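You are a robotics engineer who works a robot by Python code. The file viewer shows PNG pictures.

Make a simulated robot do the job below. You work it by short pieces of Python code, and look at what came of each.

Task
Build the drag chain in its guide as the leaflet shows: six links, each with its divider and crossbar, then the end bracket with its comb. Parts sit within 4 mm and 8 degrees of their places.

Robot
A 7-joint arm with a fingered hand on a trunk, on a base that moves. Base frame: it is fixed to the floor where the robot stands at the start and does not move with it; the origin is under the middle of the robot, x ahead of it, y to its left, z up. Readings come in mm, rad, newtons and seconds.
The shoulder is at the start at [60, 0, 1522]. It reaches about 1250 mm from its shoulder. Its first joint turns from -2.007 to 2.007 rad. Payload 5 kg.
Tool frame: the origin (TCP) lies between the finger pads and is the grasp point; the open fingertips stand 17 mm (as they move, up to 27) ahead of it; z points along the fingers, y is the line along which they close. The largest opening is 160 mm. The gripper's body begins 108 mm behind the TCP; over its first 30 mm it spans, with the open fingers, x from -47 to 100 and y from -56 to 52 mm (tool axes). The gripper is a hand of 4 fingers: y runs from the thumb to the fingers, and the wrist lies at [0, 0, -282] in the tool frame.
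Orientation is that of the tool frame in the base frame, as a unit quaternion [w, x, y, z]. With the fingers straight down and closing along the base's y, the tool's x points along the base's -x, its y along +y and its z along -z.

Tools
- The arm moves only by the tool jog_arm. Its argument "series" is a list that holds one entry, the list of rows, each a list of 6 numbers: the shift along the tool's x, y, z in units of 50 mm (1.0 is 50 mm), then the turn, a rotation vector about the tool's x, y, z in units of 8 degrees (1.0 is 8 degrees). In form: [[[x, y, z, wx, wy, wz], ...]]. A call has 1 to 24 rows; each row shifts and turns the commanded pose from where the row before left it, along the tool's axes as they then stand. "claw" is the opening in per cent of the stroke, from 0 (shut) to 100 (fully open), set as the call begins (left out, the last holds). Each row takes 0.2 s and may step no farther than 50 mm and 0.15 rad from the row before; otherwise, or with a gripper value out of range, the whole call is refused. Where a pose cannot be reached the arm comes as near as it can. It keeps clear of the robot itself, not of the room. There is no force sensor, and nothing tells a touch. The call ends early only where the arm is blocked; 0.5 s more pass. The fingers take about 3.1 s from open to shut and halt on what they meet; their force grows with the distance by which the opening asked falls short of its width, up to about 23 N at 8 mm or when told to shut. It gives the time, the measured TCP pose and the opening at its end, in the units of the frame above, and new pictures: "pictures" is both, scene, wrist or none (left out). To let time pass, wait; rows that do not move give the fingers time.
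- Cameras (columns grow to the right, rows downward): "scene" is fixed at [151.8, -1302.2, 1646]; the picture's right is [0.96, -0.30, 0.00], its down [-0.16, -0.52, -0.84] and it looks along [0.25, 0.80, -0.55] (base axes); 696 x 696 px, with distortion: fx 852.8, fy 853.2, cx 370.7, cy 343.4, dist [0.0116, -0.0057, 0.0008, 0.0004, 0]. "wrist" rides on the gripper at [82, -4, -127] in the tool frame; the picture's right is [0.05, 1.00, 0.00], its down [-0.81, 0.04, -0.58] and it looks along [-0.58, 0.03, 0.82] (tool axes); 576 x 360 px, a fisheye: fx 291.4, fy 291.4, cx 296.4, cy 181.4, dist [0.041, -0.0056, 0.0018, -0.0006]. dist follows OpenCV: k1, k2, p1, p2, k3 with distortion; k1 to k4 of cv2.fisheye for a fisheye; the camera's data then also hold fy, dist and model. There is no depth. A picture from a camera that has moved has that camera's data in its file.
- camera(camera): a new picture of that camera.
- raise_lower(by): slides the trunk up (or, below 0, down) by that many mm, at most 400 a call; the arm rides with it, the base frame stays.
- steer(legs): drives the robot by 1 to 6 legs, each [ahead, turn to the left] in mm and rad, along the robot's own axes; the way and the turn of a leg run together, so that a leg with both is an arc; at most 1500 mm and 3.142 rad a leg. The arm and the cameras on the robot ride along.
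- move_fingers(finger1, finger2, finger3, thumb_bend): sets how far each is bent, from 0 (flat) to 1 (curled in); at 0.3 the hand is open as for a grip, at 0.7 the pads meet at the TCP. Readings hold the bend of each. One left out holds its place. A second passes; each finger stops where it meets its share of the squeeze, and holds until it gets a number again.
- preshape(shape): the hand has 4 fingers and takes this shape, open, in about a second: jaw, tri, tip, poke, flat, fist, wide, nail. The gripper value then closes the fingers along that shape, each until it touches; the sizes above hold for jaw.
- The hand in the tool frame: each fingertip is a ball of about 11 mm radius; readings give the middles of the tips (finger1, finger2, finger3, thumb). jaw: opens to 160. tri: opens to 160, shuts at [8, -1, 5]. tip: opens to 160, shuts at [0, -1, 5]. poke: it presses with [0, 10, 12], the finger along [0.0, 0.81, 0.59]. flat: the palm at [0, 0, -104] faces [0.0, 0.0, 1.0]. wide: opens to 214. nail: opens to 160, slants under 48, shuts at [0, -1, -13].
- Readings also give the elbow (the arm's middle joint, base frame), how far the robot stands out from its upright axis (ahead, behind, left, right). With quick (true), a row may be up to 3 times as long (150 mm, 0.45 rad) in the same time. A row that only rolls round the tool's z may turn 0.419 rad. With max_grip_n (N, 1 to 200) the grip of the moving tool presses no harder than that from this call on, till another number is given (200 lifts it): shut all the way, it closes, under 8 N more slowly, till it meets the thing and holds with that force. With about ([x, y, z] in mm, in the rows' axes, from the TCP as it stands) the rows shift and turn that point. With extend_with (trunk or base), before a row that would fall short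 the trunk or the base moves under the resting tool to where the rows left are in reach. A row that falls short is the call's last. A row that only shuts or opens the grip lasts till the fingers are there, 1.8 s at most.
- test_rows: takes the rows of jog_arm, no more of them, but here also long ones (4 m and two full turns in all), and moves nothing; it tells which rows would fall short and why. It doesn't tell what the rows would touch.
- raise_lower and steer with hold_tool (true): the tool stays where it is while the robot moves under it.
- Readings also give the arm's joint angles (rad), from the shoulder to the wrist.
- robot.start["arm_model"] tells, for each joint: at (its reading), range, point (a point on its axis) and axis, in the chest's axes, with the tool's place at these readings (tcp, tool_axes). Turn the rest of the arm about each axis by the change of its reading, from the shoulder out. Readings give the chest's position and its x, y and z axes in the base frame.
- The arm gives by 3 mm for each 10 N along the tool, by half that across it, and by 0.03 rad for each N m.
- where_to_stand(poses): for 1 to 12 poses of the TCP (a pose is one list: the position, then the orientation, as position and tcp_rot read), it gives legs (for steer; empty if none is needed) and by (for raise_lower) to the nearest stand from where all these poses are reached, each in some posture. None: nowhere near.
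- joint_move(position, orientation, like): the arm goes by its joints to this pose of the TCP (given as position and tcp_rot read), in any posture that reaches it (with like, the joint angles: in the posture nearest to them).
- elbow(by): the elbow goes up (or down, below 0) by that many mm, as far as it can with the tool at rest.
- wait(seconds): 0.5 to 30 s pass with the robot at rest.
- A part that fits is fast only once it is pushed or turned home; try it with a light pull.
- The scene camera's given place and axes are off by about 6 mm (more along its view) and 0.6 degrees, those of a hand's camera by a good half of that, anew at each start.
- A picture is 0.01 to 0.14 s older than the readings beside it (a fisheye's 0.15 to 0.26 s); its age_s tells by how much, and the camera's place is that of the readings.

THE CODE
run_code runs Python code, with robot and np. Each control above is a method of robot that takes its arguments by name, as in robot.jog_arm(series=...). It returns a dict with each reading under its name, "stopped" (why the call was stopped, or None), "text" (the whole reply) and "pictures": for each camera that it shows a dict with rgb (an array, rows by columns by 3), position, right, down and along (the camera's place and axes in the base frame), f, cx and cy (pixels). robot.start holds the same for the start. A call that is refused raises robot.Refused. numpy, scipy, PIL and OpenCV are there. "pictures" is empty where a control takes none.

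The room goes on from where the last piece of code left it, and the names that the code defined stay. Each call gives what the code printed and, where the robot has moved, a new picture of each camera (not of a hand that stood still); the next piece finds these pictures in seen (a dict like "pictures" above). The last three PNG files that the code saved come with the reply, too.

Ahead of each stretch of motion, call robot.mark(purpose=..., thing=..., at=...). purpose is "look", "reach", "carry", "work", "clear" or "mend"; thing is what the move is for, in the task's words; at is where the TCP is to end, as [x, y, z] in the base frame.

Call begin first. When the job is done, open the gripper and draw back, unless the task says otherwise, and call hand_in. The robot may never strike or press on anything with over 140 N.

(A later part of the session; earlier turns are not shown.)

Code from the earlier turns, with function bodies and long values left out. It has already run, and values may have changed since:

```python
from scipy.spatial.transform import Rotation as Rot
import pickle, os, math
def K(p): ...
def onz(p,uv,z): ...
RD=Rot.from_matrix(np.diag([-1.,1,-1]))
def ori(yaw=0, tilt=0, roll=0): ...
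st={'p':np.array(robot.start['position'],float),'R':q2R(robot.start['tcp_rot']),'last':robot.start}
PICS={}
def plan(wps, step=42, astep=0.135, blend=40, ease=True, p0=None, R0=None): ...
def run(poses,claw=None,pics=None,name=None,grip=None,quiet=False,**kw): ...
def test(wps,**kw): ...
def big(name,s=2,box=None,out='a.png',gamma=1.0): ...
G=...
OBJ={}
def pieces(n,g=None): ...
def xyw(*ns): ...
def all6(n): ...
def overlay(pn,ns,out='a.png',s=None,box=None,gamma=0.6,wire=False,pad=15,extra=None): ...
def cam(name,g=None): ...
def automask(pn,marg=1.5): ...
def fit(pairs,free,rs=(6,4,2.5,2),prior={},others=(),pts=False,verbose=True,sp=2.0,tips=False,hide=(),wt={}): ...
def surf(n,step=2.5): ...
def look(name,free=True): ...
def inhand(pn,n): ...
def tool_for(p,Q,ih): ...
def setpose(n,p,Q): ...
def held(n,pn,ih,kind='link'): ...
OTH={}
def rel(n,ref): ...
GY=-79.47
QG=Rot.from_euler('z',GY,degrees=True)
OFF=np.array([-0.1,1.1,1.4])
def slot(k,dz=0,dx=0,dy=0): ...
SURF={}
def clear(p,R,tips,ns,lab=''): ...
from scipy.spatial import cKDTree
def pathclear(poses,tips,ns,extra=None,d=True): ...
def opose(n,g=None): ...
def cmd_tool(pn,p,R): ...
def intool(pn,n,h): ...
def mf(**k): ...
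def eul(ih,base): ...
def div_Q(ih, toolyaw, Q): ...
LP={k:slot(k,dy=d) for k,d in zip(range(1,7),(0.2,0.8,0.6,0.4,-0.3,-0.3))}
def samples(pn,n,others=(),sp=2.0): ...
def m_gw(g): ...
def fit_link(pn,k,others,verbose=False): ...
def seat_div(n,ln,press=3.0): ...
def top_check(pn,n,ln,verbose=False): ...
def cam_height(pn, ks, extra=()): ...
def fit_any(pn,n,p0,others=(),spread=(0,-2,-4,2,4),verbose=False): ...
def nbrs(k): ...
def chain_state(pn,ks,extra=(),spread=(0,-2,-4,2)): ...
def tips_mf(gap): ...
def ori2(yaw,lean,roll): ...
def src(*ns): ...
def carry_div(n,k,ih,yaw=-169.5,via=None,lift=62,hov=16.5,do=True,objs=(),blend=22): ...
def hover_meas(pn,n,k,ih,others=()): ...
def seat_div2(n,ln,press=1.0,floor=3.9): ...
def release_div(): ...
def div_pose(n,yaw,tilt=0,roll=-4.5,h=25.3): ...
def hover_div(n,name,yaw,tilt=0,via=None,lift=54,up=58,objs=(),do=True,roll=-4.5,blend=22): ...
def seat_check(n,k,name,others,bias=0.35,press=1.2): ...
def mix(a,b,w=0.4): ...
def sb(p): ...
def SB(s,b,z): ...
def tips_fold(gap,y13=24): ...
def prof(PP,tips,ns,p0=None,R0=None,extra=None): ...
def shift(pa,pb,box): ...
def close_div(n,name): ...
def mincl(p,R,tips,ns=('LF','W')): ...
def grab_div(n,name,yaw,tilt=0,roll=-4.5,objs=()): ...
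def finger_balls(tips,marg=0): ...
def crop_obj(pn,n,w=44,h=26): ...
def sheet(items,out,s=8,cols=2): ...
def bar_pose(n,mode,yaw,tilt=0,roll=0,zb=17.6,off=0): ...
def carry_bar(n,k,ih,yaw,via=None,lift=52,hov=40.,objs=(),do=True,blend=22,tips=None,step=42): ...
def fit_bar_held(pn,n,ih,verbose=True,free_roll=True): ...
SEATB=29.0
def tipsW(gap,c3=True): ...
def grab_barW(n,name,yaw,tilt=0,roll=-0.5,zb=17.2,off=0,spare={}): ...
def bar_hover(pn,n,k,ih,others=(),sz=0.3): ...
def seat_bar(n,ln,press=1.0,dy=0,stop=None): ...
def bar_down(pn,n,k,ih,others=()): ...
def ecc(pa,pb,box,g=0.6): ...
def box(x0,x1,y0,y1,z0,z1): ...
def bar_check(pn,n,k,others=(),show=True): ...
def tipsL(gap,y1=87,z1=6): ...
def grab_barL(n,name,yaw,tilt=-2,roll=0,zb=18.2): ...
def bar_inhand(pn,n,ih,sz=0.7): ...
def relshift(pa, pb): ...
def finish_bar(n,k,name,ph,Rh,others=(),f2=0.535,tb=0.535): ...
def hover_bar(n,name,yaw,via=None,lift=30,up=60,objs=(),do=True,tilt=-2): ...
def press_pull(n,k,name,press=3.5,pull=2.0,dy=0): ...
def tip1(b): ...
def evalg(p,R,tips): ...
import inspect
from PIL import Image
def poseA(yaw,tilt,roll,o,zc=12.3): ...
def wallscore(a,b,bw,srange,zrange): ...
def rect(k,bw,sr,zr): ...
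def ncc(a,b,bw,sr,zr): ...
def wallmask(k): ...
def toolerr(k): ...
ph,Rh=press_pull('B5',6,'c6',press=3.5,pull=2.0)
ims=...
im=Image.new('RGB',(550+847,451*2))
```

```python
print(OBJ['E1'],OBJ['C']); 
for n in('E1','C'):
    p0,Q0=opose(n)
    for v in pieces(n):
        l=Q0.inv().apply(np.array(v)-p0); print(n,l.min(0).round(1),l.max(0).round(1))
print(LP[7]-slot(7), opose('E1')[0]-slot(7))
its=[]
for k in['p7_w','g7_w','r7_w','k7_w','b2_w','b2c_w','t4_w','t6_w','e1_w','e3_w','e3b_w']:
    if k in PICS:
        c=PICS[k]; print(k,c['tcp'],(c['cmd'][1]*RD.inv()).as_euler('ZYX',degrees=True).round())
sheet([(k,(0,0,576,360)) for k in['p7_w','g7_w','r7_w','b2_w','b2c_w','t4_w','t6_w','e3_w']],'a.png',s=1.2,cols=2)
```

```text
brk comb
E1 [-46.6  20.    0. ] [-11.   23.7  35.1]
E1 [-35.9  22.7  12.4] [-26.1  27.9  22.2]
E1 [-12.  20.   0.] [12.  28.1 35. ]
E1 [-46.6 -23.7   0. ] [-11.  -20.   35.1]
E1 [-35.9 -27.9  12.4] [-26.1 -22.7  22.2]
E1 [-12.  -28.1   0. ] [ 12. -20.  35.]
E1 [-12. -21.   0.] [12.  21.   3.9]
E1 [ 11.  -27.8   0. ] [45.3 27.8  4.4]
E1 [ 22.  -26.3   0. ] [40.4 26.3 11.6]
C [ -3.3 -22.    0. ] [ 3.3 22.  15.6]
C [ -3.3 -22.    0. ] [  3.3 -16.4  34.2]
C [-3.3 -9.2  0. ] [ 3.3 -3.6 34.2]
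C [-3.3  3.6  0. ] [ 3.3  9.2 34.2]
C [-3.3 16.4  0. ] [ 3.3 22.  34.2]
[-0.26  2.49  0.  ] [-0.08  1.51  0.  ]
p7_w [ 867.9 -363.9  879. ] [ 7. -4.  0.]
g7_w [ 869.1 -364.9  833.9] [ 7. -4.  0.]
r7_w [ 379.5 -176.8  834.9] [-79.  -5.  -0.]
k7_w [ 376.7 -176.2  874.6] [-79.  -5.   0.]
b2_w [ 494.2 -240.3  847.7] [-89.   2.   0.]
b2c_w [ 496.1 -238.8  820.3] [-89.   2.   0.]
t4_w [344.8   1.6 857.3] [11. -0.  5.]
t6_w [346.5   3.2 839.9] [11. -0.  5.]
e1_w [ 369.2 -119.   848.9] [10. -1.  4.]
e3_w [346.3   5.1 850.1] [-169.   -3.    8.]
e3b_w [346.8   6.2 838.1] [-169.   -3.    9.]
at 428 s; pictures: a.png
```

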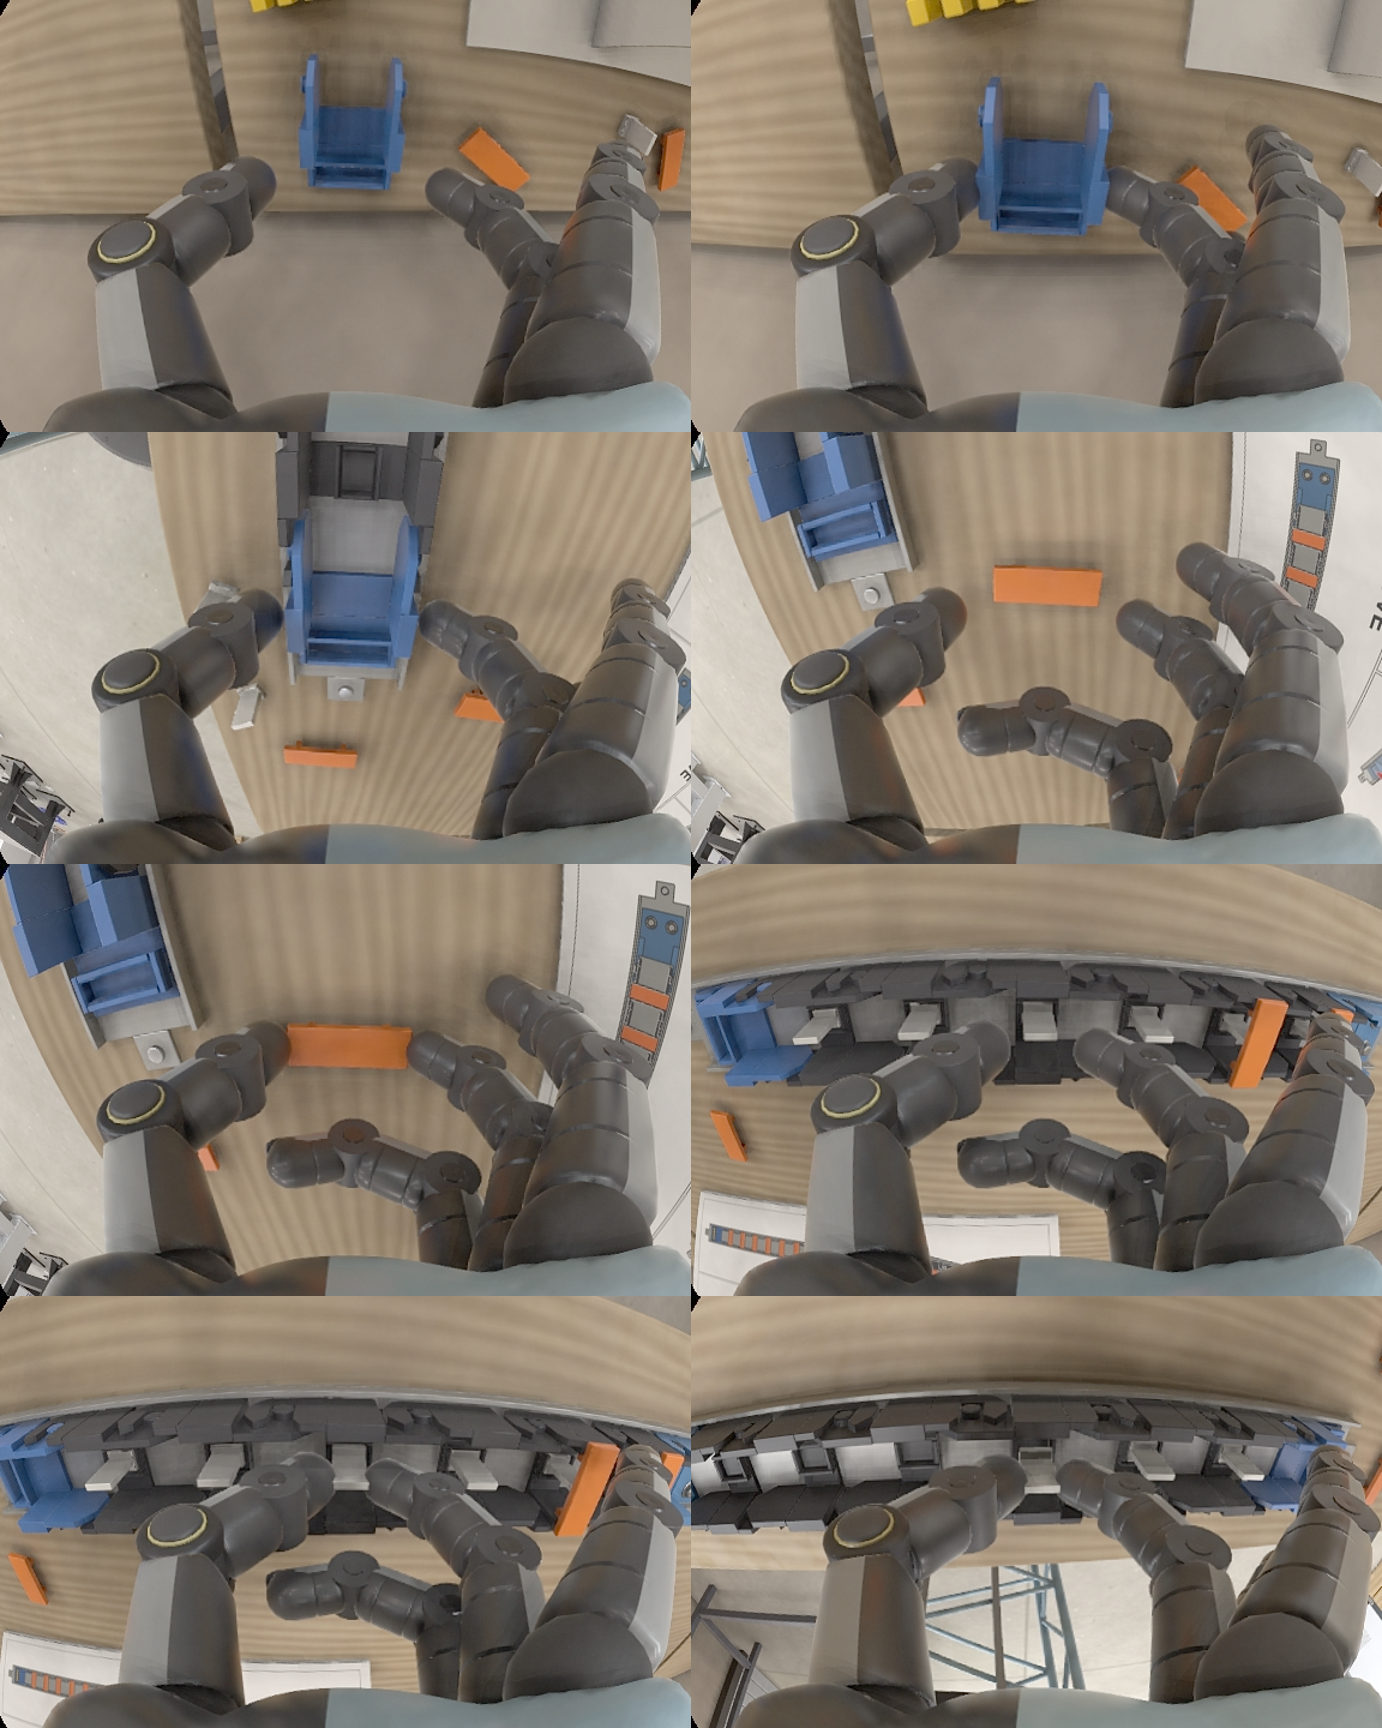

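```python
ims=[big(pn,s,bx,'t.png',0.7) for pn,s,bx in[('b2_w',7,(75,35,175,125)),('b2c_w',7,(45,55,155,145)),('r7_w',7,(235,135,355,215)),('g7_w',7,(235,135,355,215))]]
os.remove('t.png'); im=Image.new('RGB',(1680,1200))
for j,i in enumerate(ims): im.paste(i,(840*(j%2),635*(j//2)))
im.save('a.png')
sheet([crop_obj(k,'C',40,45) for k in('b5_w','b5c_w','m5_w','b5f_w')],'b.png',s=6,cols=2)
```

```text
at 428 s; pictures: a.png, b.png
```

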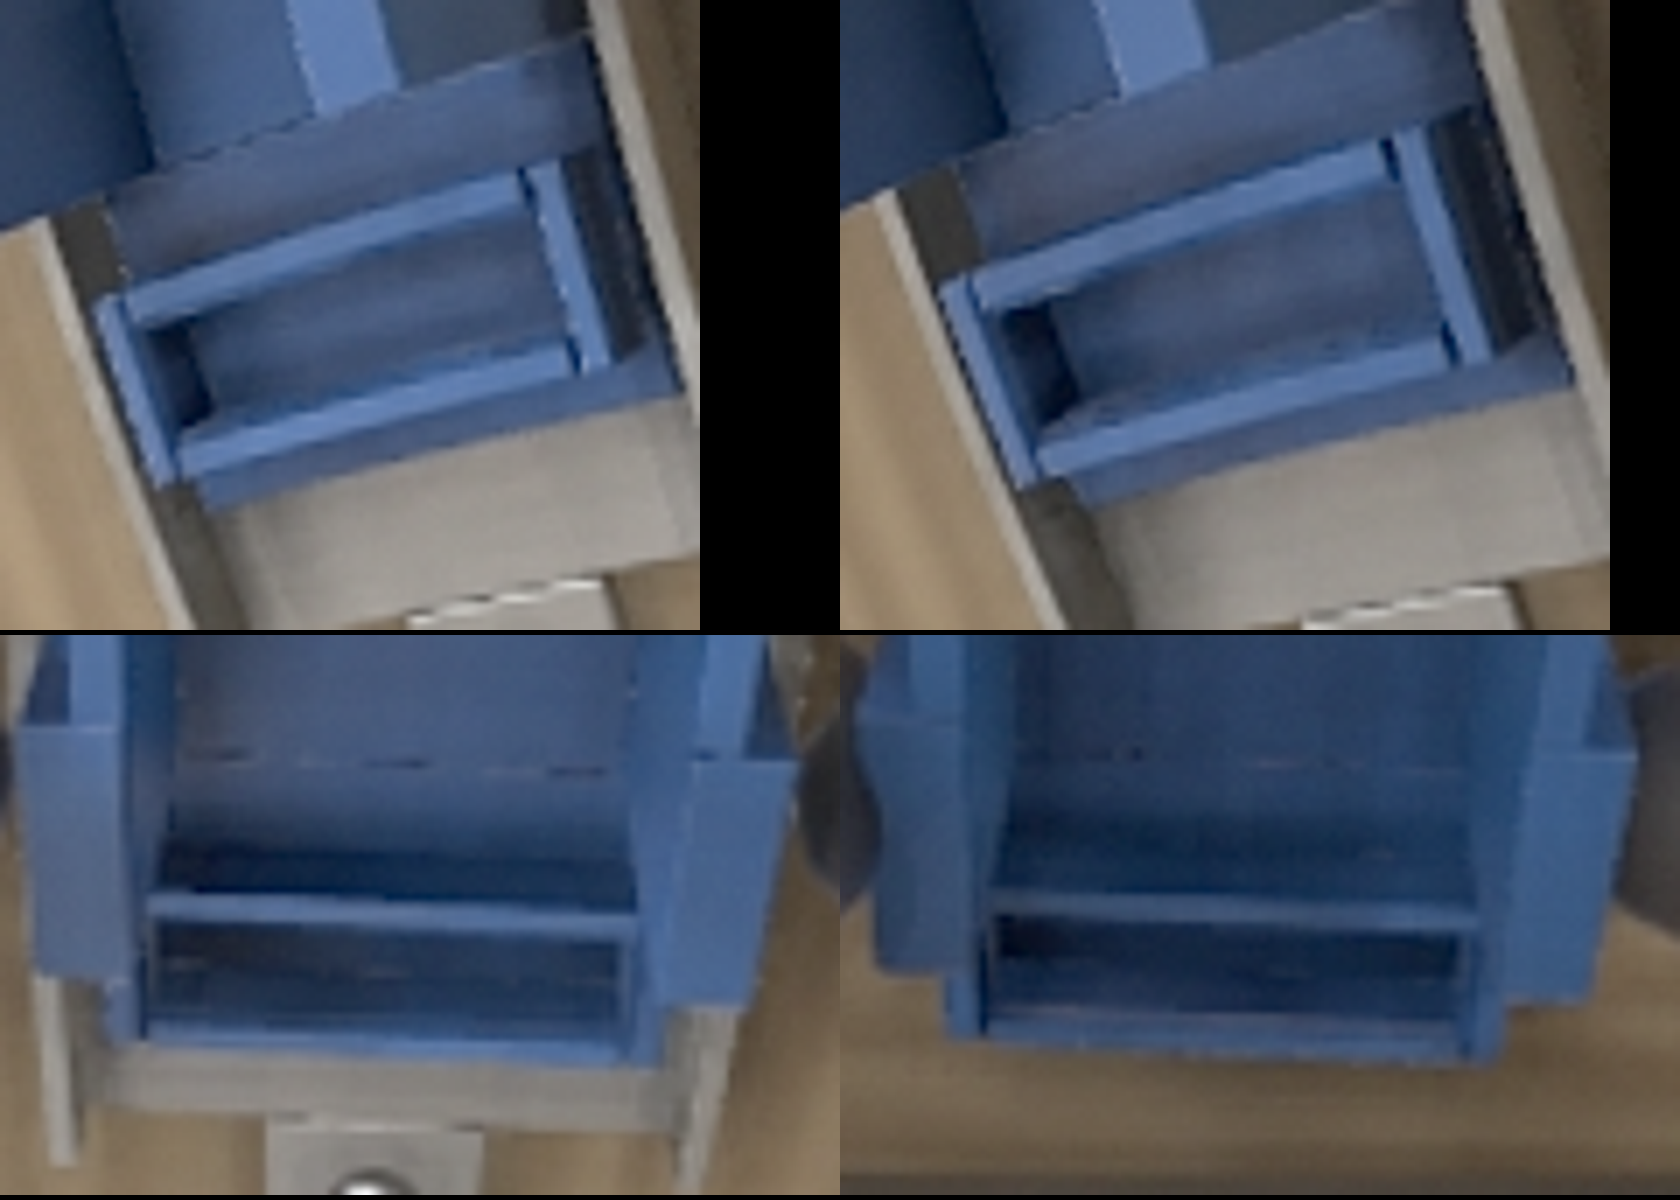

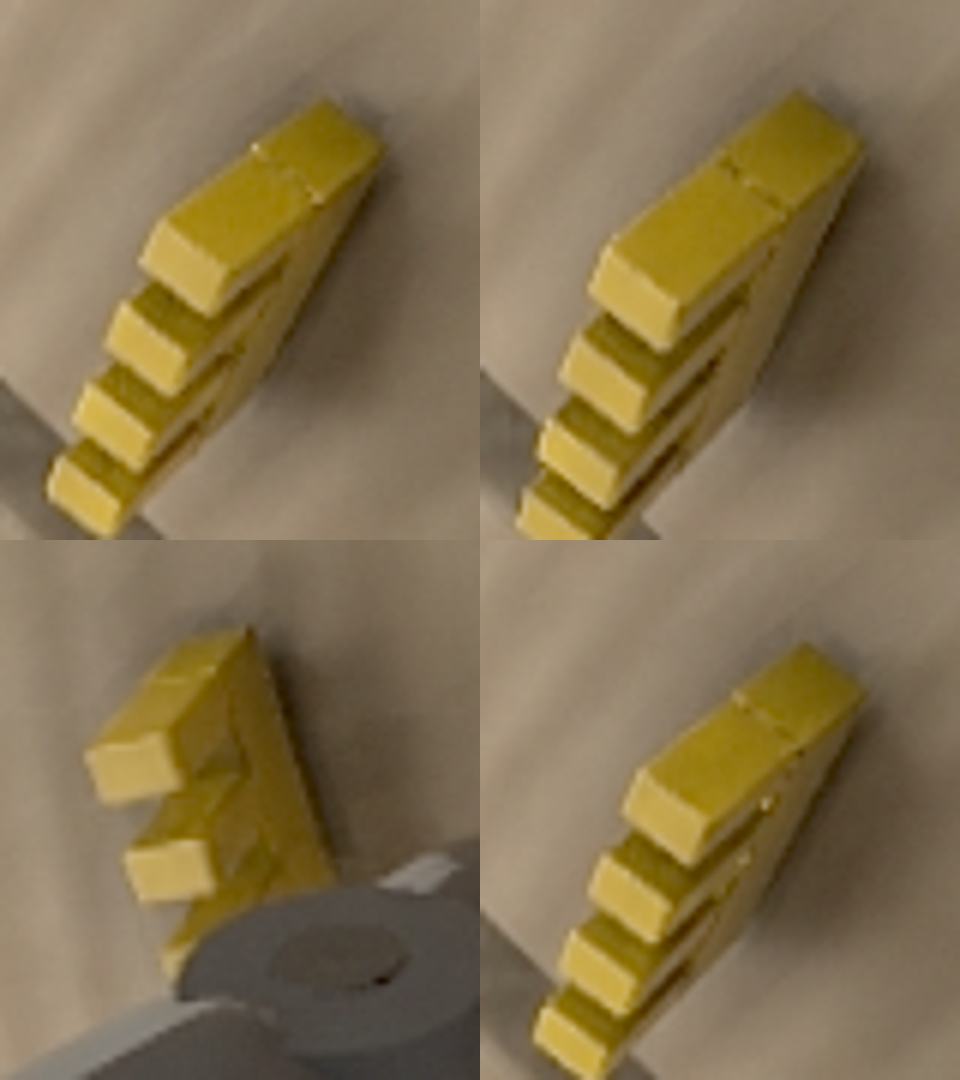

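```python
print({k:round(v,2) for k,v in G.items() if k.startswith(('brk','comb','C.','E1.','k_','c_'))})
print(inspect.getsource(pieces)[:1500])
print([k for k in G if '.' not in k])
```

```text
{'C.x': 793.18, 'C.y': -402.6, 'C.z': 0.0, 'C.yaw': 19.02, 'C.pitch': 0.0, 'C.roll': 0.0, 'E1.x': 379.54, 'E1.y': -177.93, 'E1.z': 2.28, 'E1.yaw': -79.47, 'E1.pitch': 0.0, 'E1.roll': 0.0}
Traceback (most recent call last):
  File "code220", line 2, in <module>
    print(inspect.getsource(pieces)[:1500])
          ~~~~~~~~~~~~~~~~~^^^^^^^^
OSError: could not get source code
at 428 s; pictures: none, as the robot has not moved
```

```python
prs=[(k,'C') for k in('b5_w','b5c_w','b5f_w','m5_w','d5_w')]
for k in prs: OTH[k]=()
fit(prs,xyw('C')+['cL','cT','cW','cB','cH'],rs=(5,4,3,2),sp=1.0)
ims=[]
for k,_ in prs[:4]:
    overlay(k,['C'],'t.png',s=7,pad=8); ims.append(Image.open('t.png').copy())
os.remove('t.png'); im=Image.new('RGB',(1300,1300))
for j,i in enumerate(ims): im.paste(i,(650*(j%2),650*(j//2)))
im.save('a.png')
gs=dict(G)
pts={'b2_w':((75,35),{'A':(97,305),'B':(557,160),'C':(610,365),'D':(160,488),'fo0':(122,296),'fo1':(520,172),'fi0':(135,322),'fi1':(527,200),'ri0':(178,450),'ri1':(566,345),'ro0':(188,477),'ro1':(572,370),'tl':(215,512),'tr':(680,392)}),
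     'b2c_w':((45,55),{'A':(100,288),'B':(580,127),'C':(652,357),'D':(180,488),'fo0':(130,282),'fo1':(540,137),'fi0':(143,310),'fi1':(548,170),'ri0':(195,450),'ri1':(602,338),'ro0':(208,476),'ro1':(613,365),'tl':(252,512),'tr':(733,388)}),
     'r7_w':((235,135),{'C':(662,430),'D':(108,403),'fo0':(150,259),'fo1':(633,280),'fi0':(150,281),'fi1':(633,302),'ri0':(148,385),'ri1':(625,408)})}
EP={}
for pn in pts:
    setpose('E1',LP[7],QG); OTH[(pn,'E1')]=('L6','GW'); setpose('L6',LP[6],QG)
    fit([(pn,'E1')],xyw('E1'),rs=(5,4,3,2),sp=1.2,prior={'E1.yaw':(GY,0.7)}); p0,Q0=opose('E1'); EP[pn]=(p0,Q0); print(pn,QG.inv().apply(p0-slot(7)))
    o,d=pts[pn]
    for h in(11.6,14):
        print(h,' '.join('%s(%.1f,%.1f)'%((k,)+tuple(Q0.inv().apply(np.ravel(onz(cam(pn),np.array([[o[0]+u/7-0.5,o[1]+v/7-0.5]]),802.6+(4 if k[0]=='t' else h)))-p0)[:2])) for k,(u,v) in d.items()))
```

```text
n 1031 med 0.47 C.x=794.60(0.03) C.y=-402.47(0.12) C.yaw=19.76(0.12) cL=43.64(0.23) cT=8.90(0.06) cW=6.71(0.15) cB=17.04(0.74) cH=32.16(0.15)
n 180 med 0.12 E1.x=380.58(0.06) E1.y=-177.39(0.05) E1.yaw=-79.36(0.13)
b2_w [-1.84  1.33  0.  ]
11.6 A(21.6,-25.8) B(21.4,26.4) C(39.9,25.9) D(40.3,-25.9) fo0(21.5,-22.5) fo1(21.6,22.6) fi0(24.3,-22.0) fi1(24.1,22.6) ri0(37.3,-22.2) ri1(37.2,22.3) ro0(40.1,-22.1) ro1(39.5,22.2) tl(45.7,-26.6) tr(45.2,28.0)
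14 A(21.4,-23.7) B(21.2,27.6) C(39.4,27.2) D(39.9,-23.9) fo0(21.4,-20.5) fo1(21.4,23.9) fi0(24.1,-20.0) fi1(23.8,23.9) ri0(36.9,-20.2) ri1(36.8,23.6) ro0(39.6,-20.2) ro1(39.1,23.5) tl(45.7,-26.6) tr(45.2,28.0)
n 216 med 0.24 E1.x=378.97(0.06) E1.y=-177.49(0.04) E1.yaw=-79.84(0.12)
b2c_w [-2.04 -0.27  0.  ]
11.6 A(21.6,-26.0) B(21.2,26.8) C(39.7,26.9) D(40.5,-25.7) fo0(21.9,-22.3) fo1(21.1,23.2) fi0(24.6,-22.0) fi1(23.6,23.0) ri0(37.6,-22.2) ri1(37.3,23.0) ro0(40.1,-21.9) ro1(39.6,23.2) tl(46.3,-25.9) tr(45.4,28.4)
14 A(21.3,-23.6) B(20.9,28.4) C(39.1,28.4) D(39.9,-23.3) fo0(21.7,-19.9) fo1(20.8,24.8) fi0(24.3,-19.6) fi1(23.4,24.6) ri0(37.0,-19.8) ri1(36.8,24.6) ro0(39.5,-19.5) ro1(39.0,24.8) tl(46.3,-25.9) tr(45.4,28.4)
n 204 med 0.22 E1.x=380.31(0.05) E1.y=-178.60(0.05) E1.yaw=-79.62(0.09)
r7_w [-0.7   0.84  0.  ]
11.6 C(39.5,26.7) D(39.4,-26.2) fo0(21.7,-21.7) fo1(21.4,21.7) fi0(24.2,-21.7) fi1(23.9,22.0) ri0(36.8,-22.3) ri1(36.8,22.8)
14 C(37.3,26.3) D(37.2,-25.8) fo0(19.8,-21.3) fo1(19.5,21.3) fi0(22.3,-21.4) fi1(22.0,21.6) ri0(34.7,-22.0) ri1(34.7,22.4)
at 428 s; pictures: a.png
```

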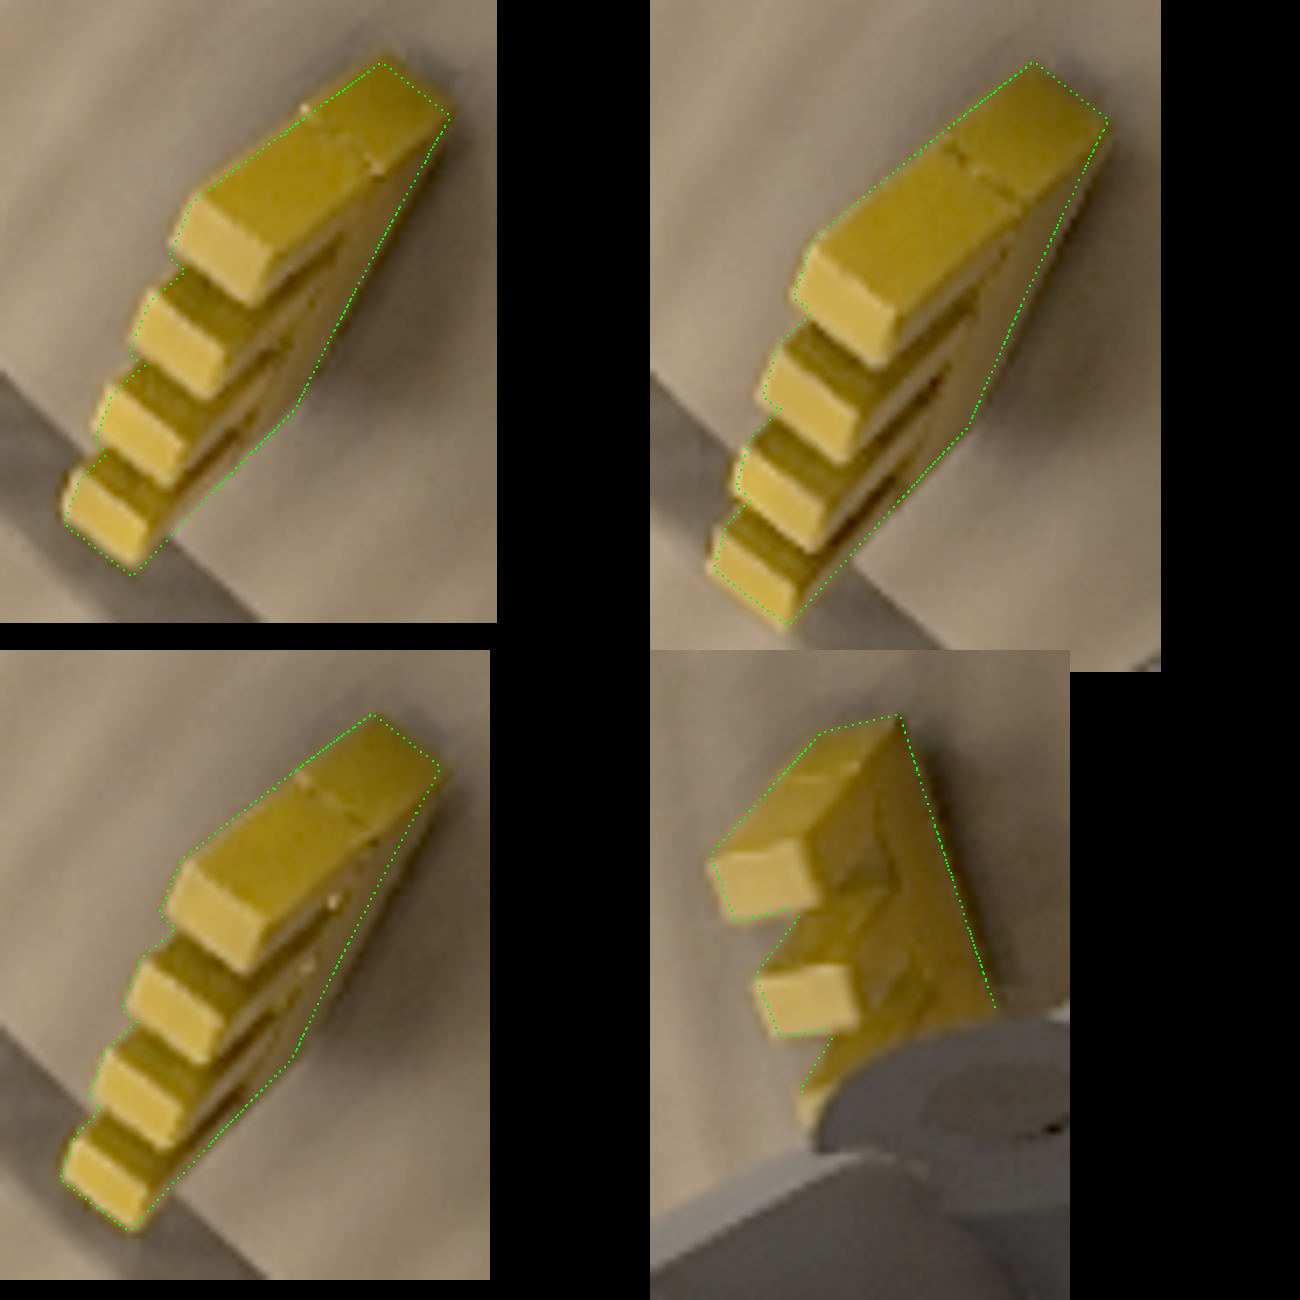

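```python
G.update(gs); setpose('E1',LP[7],QG); SURF.pop('C',None); SURF['C']=cKDTree(surf('C',2))
for v in pieces('GW'):
    l=QG.inv().apply(np.array(v)-slot(7)); print('GW',l.min(0).round(1),l.max(0).round(1))
def comb_pose(h=25.5,tilt=0):
    R=ori(G['C.yaw'],tilt,0); return opose('C')[0]+[0,0,h]-R.apply([0,-0.1,5.4]),R
p,R=comb_pose(); tC=[tip1(0.3),[0,39,6.5],[-30,-23,-35],[0,-41,4.2]]
clear(p,R,tC,['LF','W','C'],'pick')
Rp=ori(GY,0,0); pp=LP[7]+QG.apply([30.8,0,4+25.5])-Rp.apply([0,0,5.4]); clear(pp,Rp,[tip1(0.3),[0,33,6.5],[-30,-23,-35],[0,-35,4.2]],['E1','GW','LF'],'place'); clear(pp,Rp,tC,['E1','GW','LF'],'release')
W=[(st['p']+[0,0,40],st['R']),(np.array([490,-335,892.]),ori(-48,0)),(SB(-140,-5,890),ori(-12,0)),(SB(-118,110,886),ori(14,0)),(p-OFF+[0,0,50],R),(p-OFF+[0,0,27],R)]
PP=plan(W,blend=40,astep=0.145); print(len(PP)); pathclear(PP,st['last']['fingertips'],['LF','W','C','E1','L6','B5']); test(PP)
```

```text
GW [-496.    30.5   -2.3] [-434.    34.5    8.2]
GW [-434.    30.5   -2.3] [-372.    34.5    8.2]
GW [-372.    30.5   -2.3] [-310.    34.5    8.2]
GW [-310.    30.5   -2.3] [-248.    34.5    8.2]
GW [-248.    30.5   -2.3] [-186.    34.5    8.2]
GW [-186.    30.5   -2.3] [-124.    34.5    8.2]
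GW [-124.    30.5   -2.3] [-62.   34.5   8.2]
GW [-62.   30.5  -2.3] [-0.  34.5  8.2]
GW [-0.  30.5 -2.3] [62.  34.5  8.2]
GW [-496.   -34.5   -2.3] [-434.   -30.5    8.2]
GW [-434.   -34.5   -2.3] [-372.   -30.5    8.2]
GW [-372.   -34.5   -2.3] [-310.   -30.5    8.2]
GW [-310.   -34.5   -2.3] [-248.   -30.5    8.2]
GW [-248.   -34.5   -2.3] [-186.   -30.5    8.2]
GW [-186.   -34.5   -2.3] [-124.   -30.5    8.2]
GW [-124.   -34.5   -2.3] [-62.  -30.5   8.2]
GW [-62.  -34.5  -2.3] [  0.  -30.5   8.2]
GW [  0.  -34.5  -2.3] [ 62.  -30.5   8.2]
pick table [13.9 13.4 47.9 13.7] LF:[ 12.3  42.5  77.7 120.7] palm 40 wrist 33 cam 88 W:[179.9 150.3 114.8 129.9] palm 94 wrist 87 cam 206 C:[59.5  6.3 25.5  6.1]
place table [20.2 19.7 54.2 20. ] E1:[49.8  7.1 44.1  7.1] GW:[49.4  9.2 50.4  9.5] LF:[110.7 152.1 174.  233.2] palm 208 wrist 245 cam 245
release table [20.2 19.7 54.2 20. ] E1:[49.8 10.1 44.1  9.9] GW:[49.4  9.7 50.4 10.3] LF:[110.7 148.3 174.  239.1] palm 208 wrist 245 cam 245
19
LF 17 (at [ 750. -435.  885.], ball [ 31.  88. -18.]); W 87 (at [ 795. -403.  857.], ball [   0.    0. -282.]); C 16 (at [ 795. -403.  857.], ball [ -1. -41.   4.]); E1 23 (at [ 360. -116.  856.], ball [-1. 54.  6.]); L6 8 (at [ 360. -116.  856.], ball [-1. 54.  6.]); B5 7 (at [ 360. -116.  856.], ball [-1. 54.  6.])
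every row is in reach
fingertips at the last pose, as now bent (base frame): [[735.0, -329.0, 853.0], [776.0, -353.0, 853.0], [830.0, -415.0, 894.0], [808.0, -443.0, 855.0]]
at 428 s; pictures: scene, wrist
```

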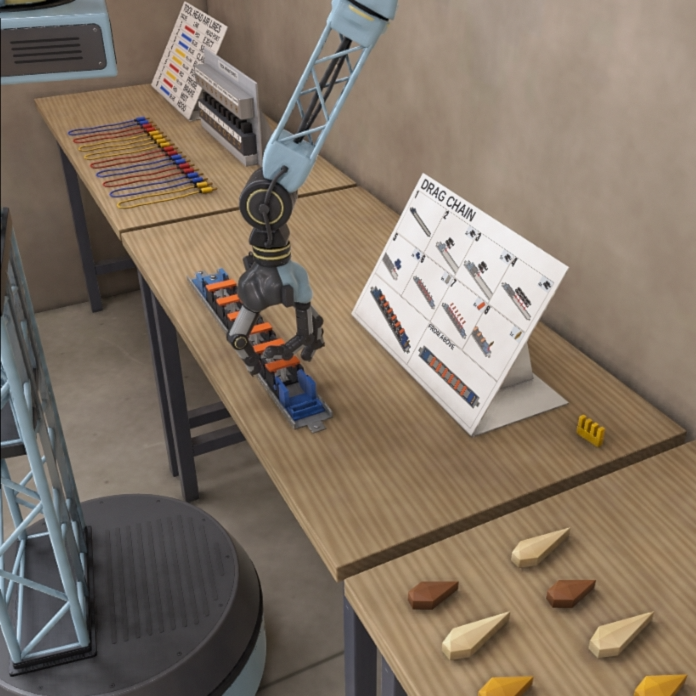

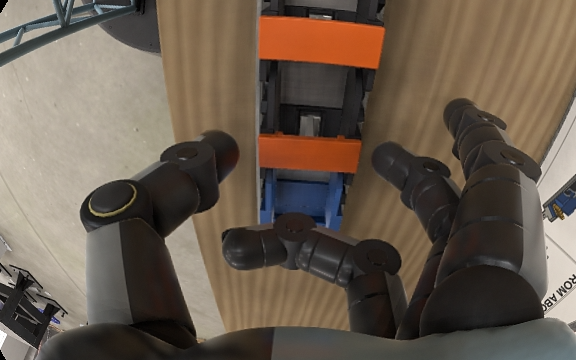

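```python
W=[(st['p']+[0,0,40],st['R']),(np.array([490,-335,892.]),ori(-48,0)),(SB(-140,-5,890),ori(-12,0)),(SB(-122,112,886),ori(14,0)),(p-OFF+[0,0,50],R),(p-OFF+[0,0,25],R)]
PP=plan(W,blend=40,astep=0.145)
robot.mark(purpose='reach',thing='comb',at=p.tolist()); run(PP)
mf(finger2=0.565,thumb_bend=0.562); look('m7'); pn='m7_w'; OTH[(pn,'C')]=(); print(st['last']['fingertips'],G['C.x'],G['C.y'],G['C.yaw'])
fit([(pn,'C')],xyw('C'),rs=(5,4,3,2),sp=1.0); overlay(pn,['C'],'a.png',s=9,pad=20)
```

```text
t 432.5 pos [ 794.9 -404.4  854.6] err [ 0.23 -0.93 -0.22] rot err(deg, base) [-0.27  0.19  0.05] gap 119.9 stopped None
bend [0.3, 0.56, 0.92, 0.56] tips [[30.8, 90.2, 6.0], [-0.1, 39.2, 6.2], [-30.0, -22.3, -35.4], [-0.6, -40.7, 3.7]] t 433.3
[[30.8, 90.2, 6.0], [-0.1, 39.2, 6.2], [-30.0, -22.3, -35.4], [-0.6, -40.7, 3.7]] 794.6012679194031 -402.46906909479077 19.762939220202764
n 324 med 0.2 C.x=794.38(0.04) C.y=-402.52(0.04) C.yaw=18.98(0.17)
at 434 s; pictures: scene, wrist, a.png
```

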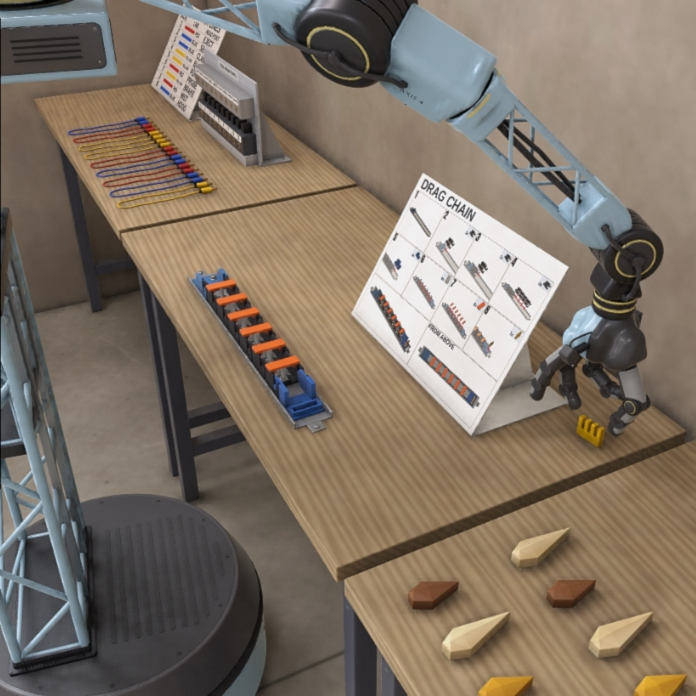

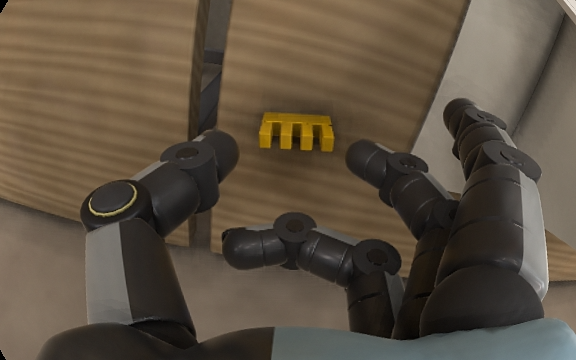

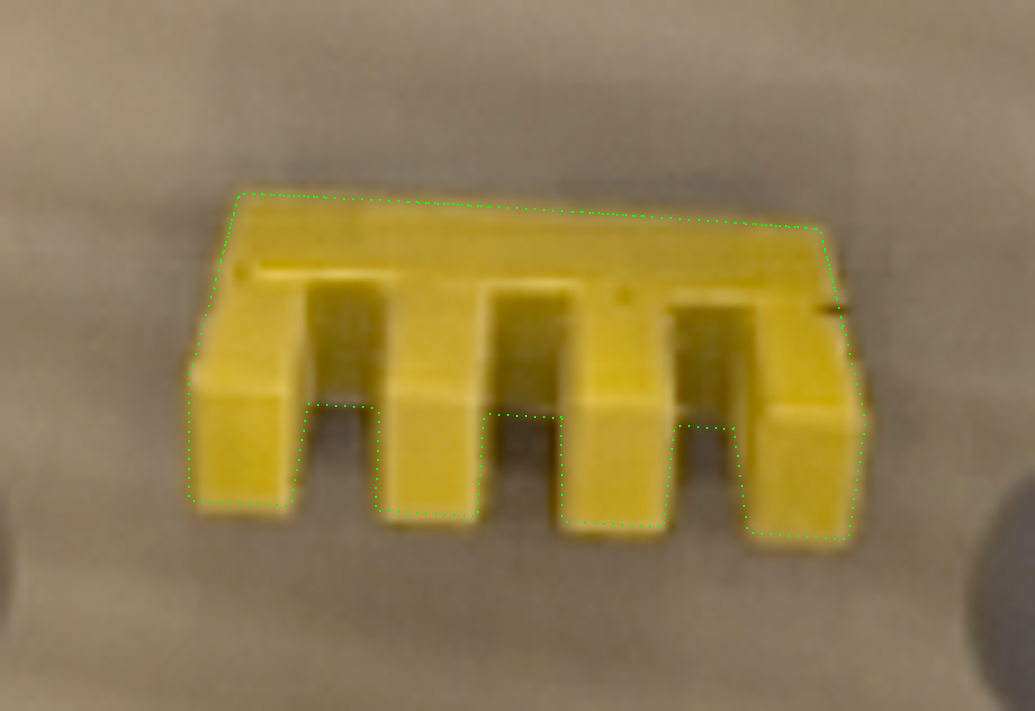

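```python
prs=[(k,'C') for k in('m7_w','b5c_w','m5_w')]
fit(prs,xyw('C')+['cL','cT','cW','cB','cH'],rs=(3,2),sp=1.0,wt={'m7_w':2})
fit([('m7_w','C')],xyw('C')+['cL','cT','cW','cB'],rs=(3,2),sp=1.0,prior={'cT':0.5,'cB':1.5})
p,R=comb_pose(24.5); pc,Rc=cmd_tool('m7_w',p,R); print(pc-st['p'])
robot.mark(purpose='reach',thing='comb',at=pc.tolist())
run([(pc+[0,0,15],Rc),(pc+[0,0,5],Rc),(pc,Rc)])
mf(finger2=0.605,thumb_bend=0.600); look('m7c',free=False); pn='m7c_w'; automask(pn,0.3); OTH[(pn,'C')]=()
fit([(pn,'C')],xyw('C'),rs=(4,3,2),sp=0.8); ihc=inhand(pn,'C'); print(ihc[0],(RD.inv()*ihc[1]).as_euler('ZYX',degrees=True),st['last']['fingertips'])
overlay(pn,['C'],'a.png',s=8,pad=30)
```

```text
n 768 med 0.28 C.x=794.53(0.02) C.y=-402.53(0.02) C.yaw=19.09(0.07) cL=43.50(0.05) cT=9.27(0.04) cW=6.55(0.05) cB=14.84(0.14) cH=32.39(0.07)
n 334 med 0.14 C.x=794.48(0.04) C.y=-402.49(0.03) C.yaw=18.96(0.15) cL=43.48(0.09) cT=9.25(0.08) cW=6.54(0.08) cB=15.02(0.25)
[ -0.21   1.95 -24.76]
t 434.8 pos [ 794.1 -402.2  831.2] err [-0.36 -0.67  1.13] rot err(deg, base) [-0.01 -0.03  0.22] gap 119.9 stopped None
bend [0.3, 0.6, 0.92, 0.6] tips [[30.8, 90.2, 6.0], [-0.5, 31.2, 6.4], [-30.0, -22.3, -35.4], [-0.4, -31.9, 3.9]] t 436.1
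n 418 med 0.2 C.x=794.12(0.03) C.y=-402.36(0.03) C.yaw=19.63(0.13)
[-0.04 -0.23 31.19] [ 0.43  0.24 -0.18] [[30.8, 90.2, 6.0], [0.4, 30.4, 5.8], [-30.0, -22.3, -35.4], [-0.4, -31.9, 3.9]]
at 437 s; pictures: scene, wrist, a.png
```

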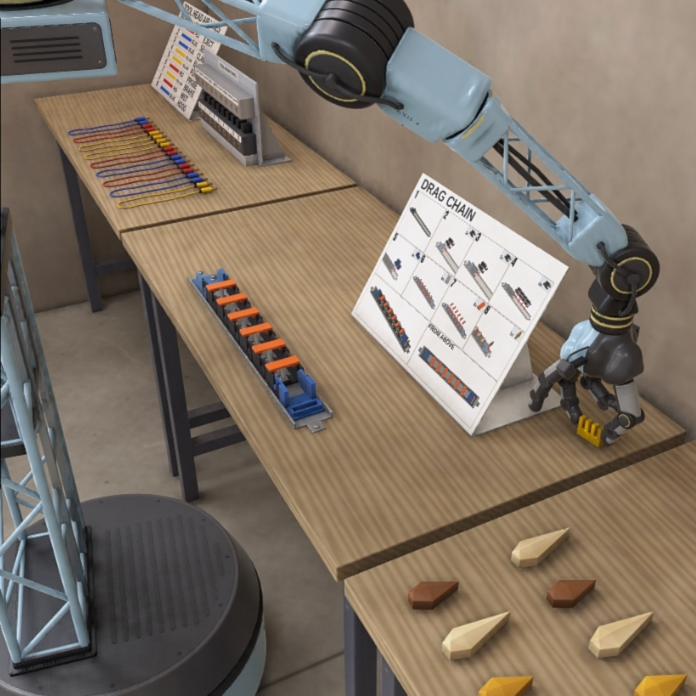

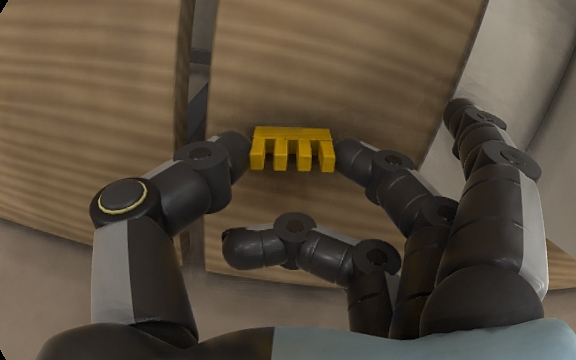

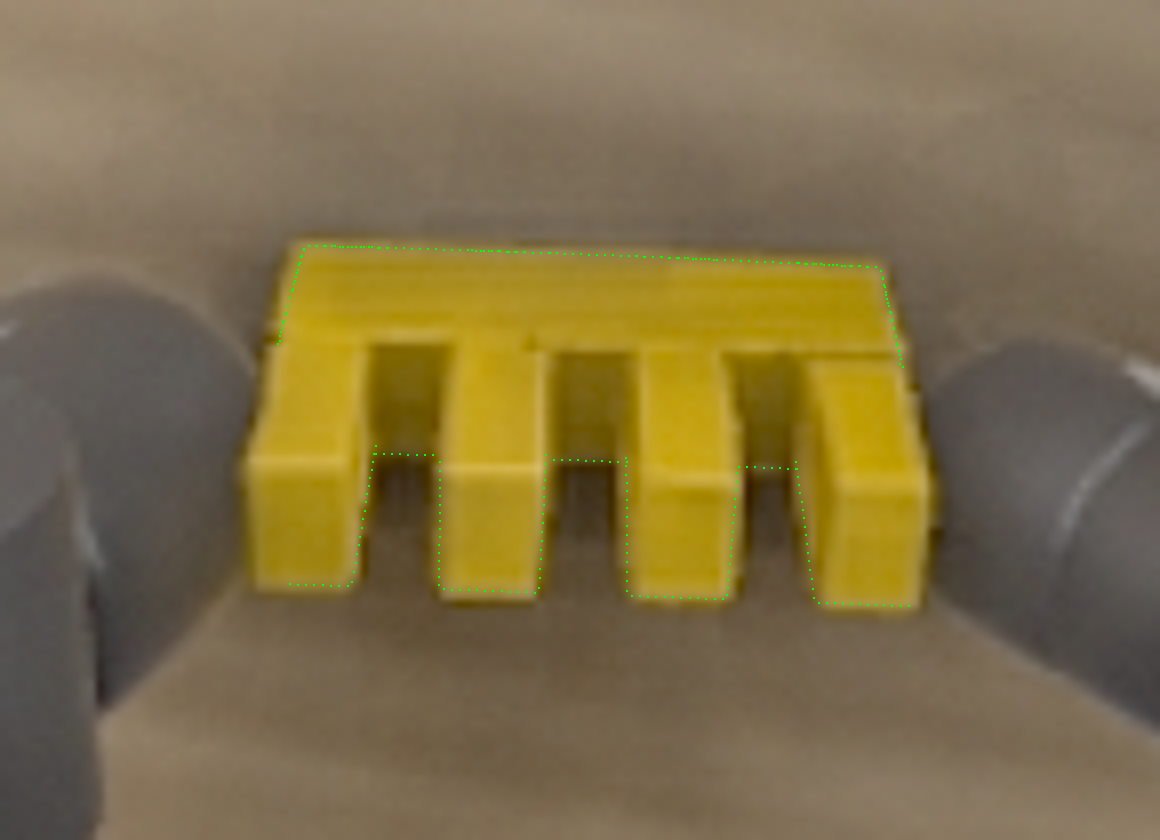

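```python
SOCK=np.array([30.75,0,4.0])
Qc=min([QG,QG*Rot.from_euler('z',180,degrees=True)],key=lambda q:((q*ihc[1].inv()).inv()*ori(GY)).magnitude())
P,R=tool_for(LP[7]+QG.apply([SOCK[0],0,18.5]),Qc,ihc); P=P-OFF; print(P,(R*RD.inv()).as_euler('ZYX',degrees=True))
pre=[(st['p']+[0,0,5],st['R']),(st['p']+[0,0,15],st['R'])]
W=[(SB(-100,156,862),st['R']),(SB(-136,70,872),ori(5)),(SB(-128,-30,874),ori(-25)),(np.array([450,-290,874.]),ori(-68)),(P+[0,0,20],R),(P+[0,0,4],R)]
PP=pre+plan(W,blend=30,astep=0.145,p0=pre[-1][0],ease=False)+[(P,R)]; print(len(PP))
ex=[(np.array([0,dy,z]),5.5) for dy in(-18,0,18) for z in(14,26)]
pathclear(PP,st['last']['fingertips'],['LF','E1','GW','B5'],extra=ex); test(PP)
```

```text
[ 385.17 -208.09  850.89] [-79.9   -0.24   0.19]
19
LF 13 (at [ 794. -402.  831.], ball [31. 90.  6.]); E1 5 (at [ 385. -208.  851.], ball [  0. -18.  26.]); GW 13 (at [ 385. -208.  851.], ball [ 0. 18. 26.]); B5 71 (at [ 385. -208.  851.], ball [ -0. -32.   4.])
every row is in reach
fingertips at the last pose, as now bent (base frame): [[468.0, -163.0, 847.0], [414.0, -203.0, 847.0], [367.0, -242.0, 888.0], [352.0, -214.0, 849.0]]
at 437 s; pictures: scene, wrist
```

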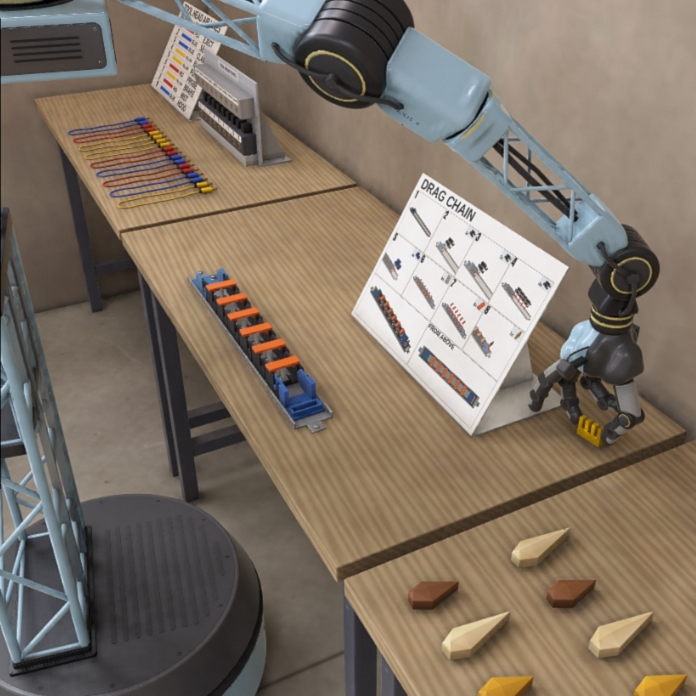

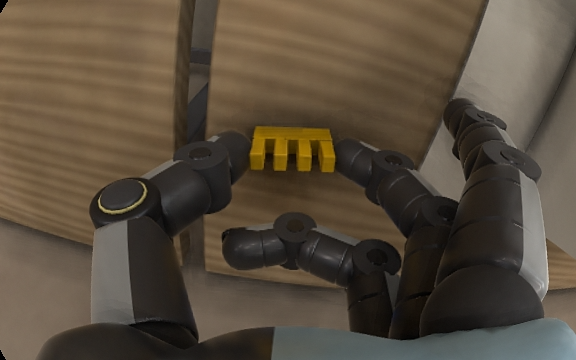

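```python
robot.mark(purpose='carry',thing='comb',at=(P-[0,0,14.5]).tolist()); run(PP); look('k8'); pn='k8_w'; automask(pn,0.3); print(st['last']['fingertips'])
G['C.z']=0; held('C',pn,ihc,'comb') if False else None
Pt,Rt=PICS[pn]['tool']; setpose('C',Pt+Rt.apply(ihc[0]),Rt*ihc[1]); OTH[(pn,'C')]=()
fit([(pn,'C')],all6('C'),rs=(4,3,2),sp=0.8,prior={'C.z':0.3,'C.pitch':2,'C.roll':1}); i2=inhand(pn,'C'); print('inhand',i2[0],(RD.inv()*i2[1]).as_euler('ZYX',degrees=True))
setpose('E1',LP[7],QG); setpose('L6',LP[6],QG); setpose('B5',LP[6]+[0,0,SEATB],QG); OTH[(pn,'E1')]=('L6','GW','C','B5')
fit([(pn,'E1')],xyw('E1'),rs=(4,3,2),sp=1.2,prior={'E1.yaw':(GY,0.7)}); print('E1 vs nominal',QG.inv().apply(opose('E1')[0]-slot(7)),'rel',*rel('C','E1'))
overlay(pn,['C','E1'],'a.png',s=7,box=(215,30,375,200))
```

```text
t 440.8 pos [ 383.5 -207.6  852.5] err [-1.67  0.49  1.61] rot err(deg, base) [-0.11  0.04  0.04] gap 111.8 stopped None
[[30.8, 90.2, 6.0], [0.4, 30.4, 5.8], [-30.0, -22.3, -35.4], [-0.4, -31.9, 3.9]]
n 423 med 0.14 C.x=383.81(0.06) C.y=-207.96(0.09) C.z=21.56(0.20) C.yaw=-79.91(0.13) C.pitch=-0.10(0.16) C.roll=-0.81(0.14)
inhand [ 0.44 -0.63 30.22] [-0.15  0.22 -0.97]
n 155 med 0.16 E1.x=379.75(0.04) E1.y=-177.00(0.06) E1.yaw=-79.46(0.10)
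E1 vs nominal [-2.37  0.58  0.  ] rel [31.18 -1.67 19.28] [-0.44 -0.1  -0.81]
at 441 s; pictures: scene, wrist, a.png
```

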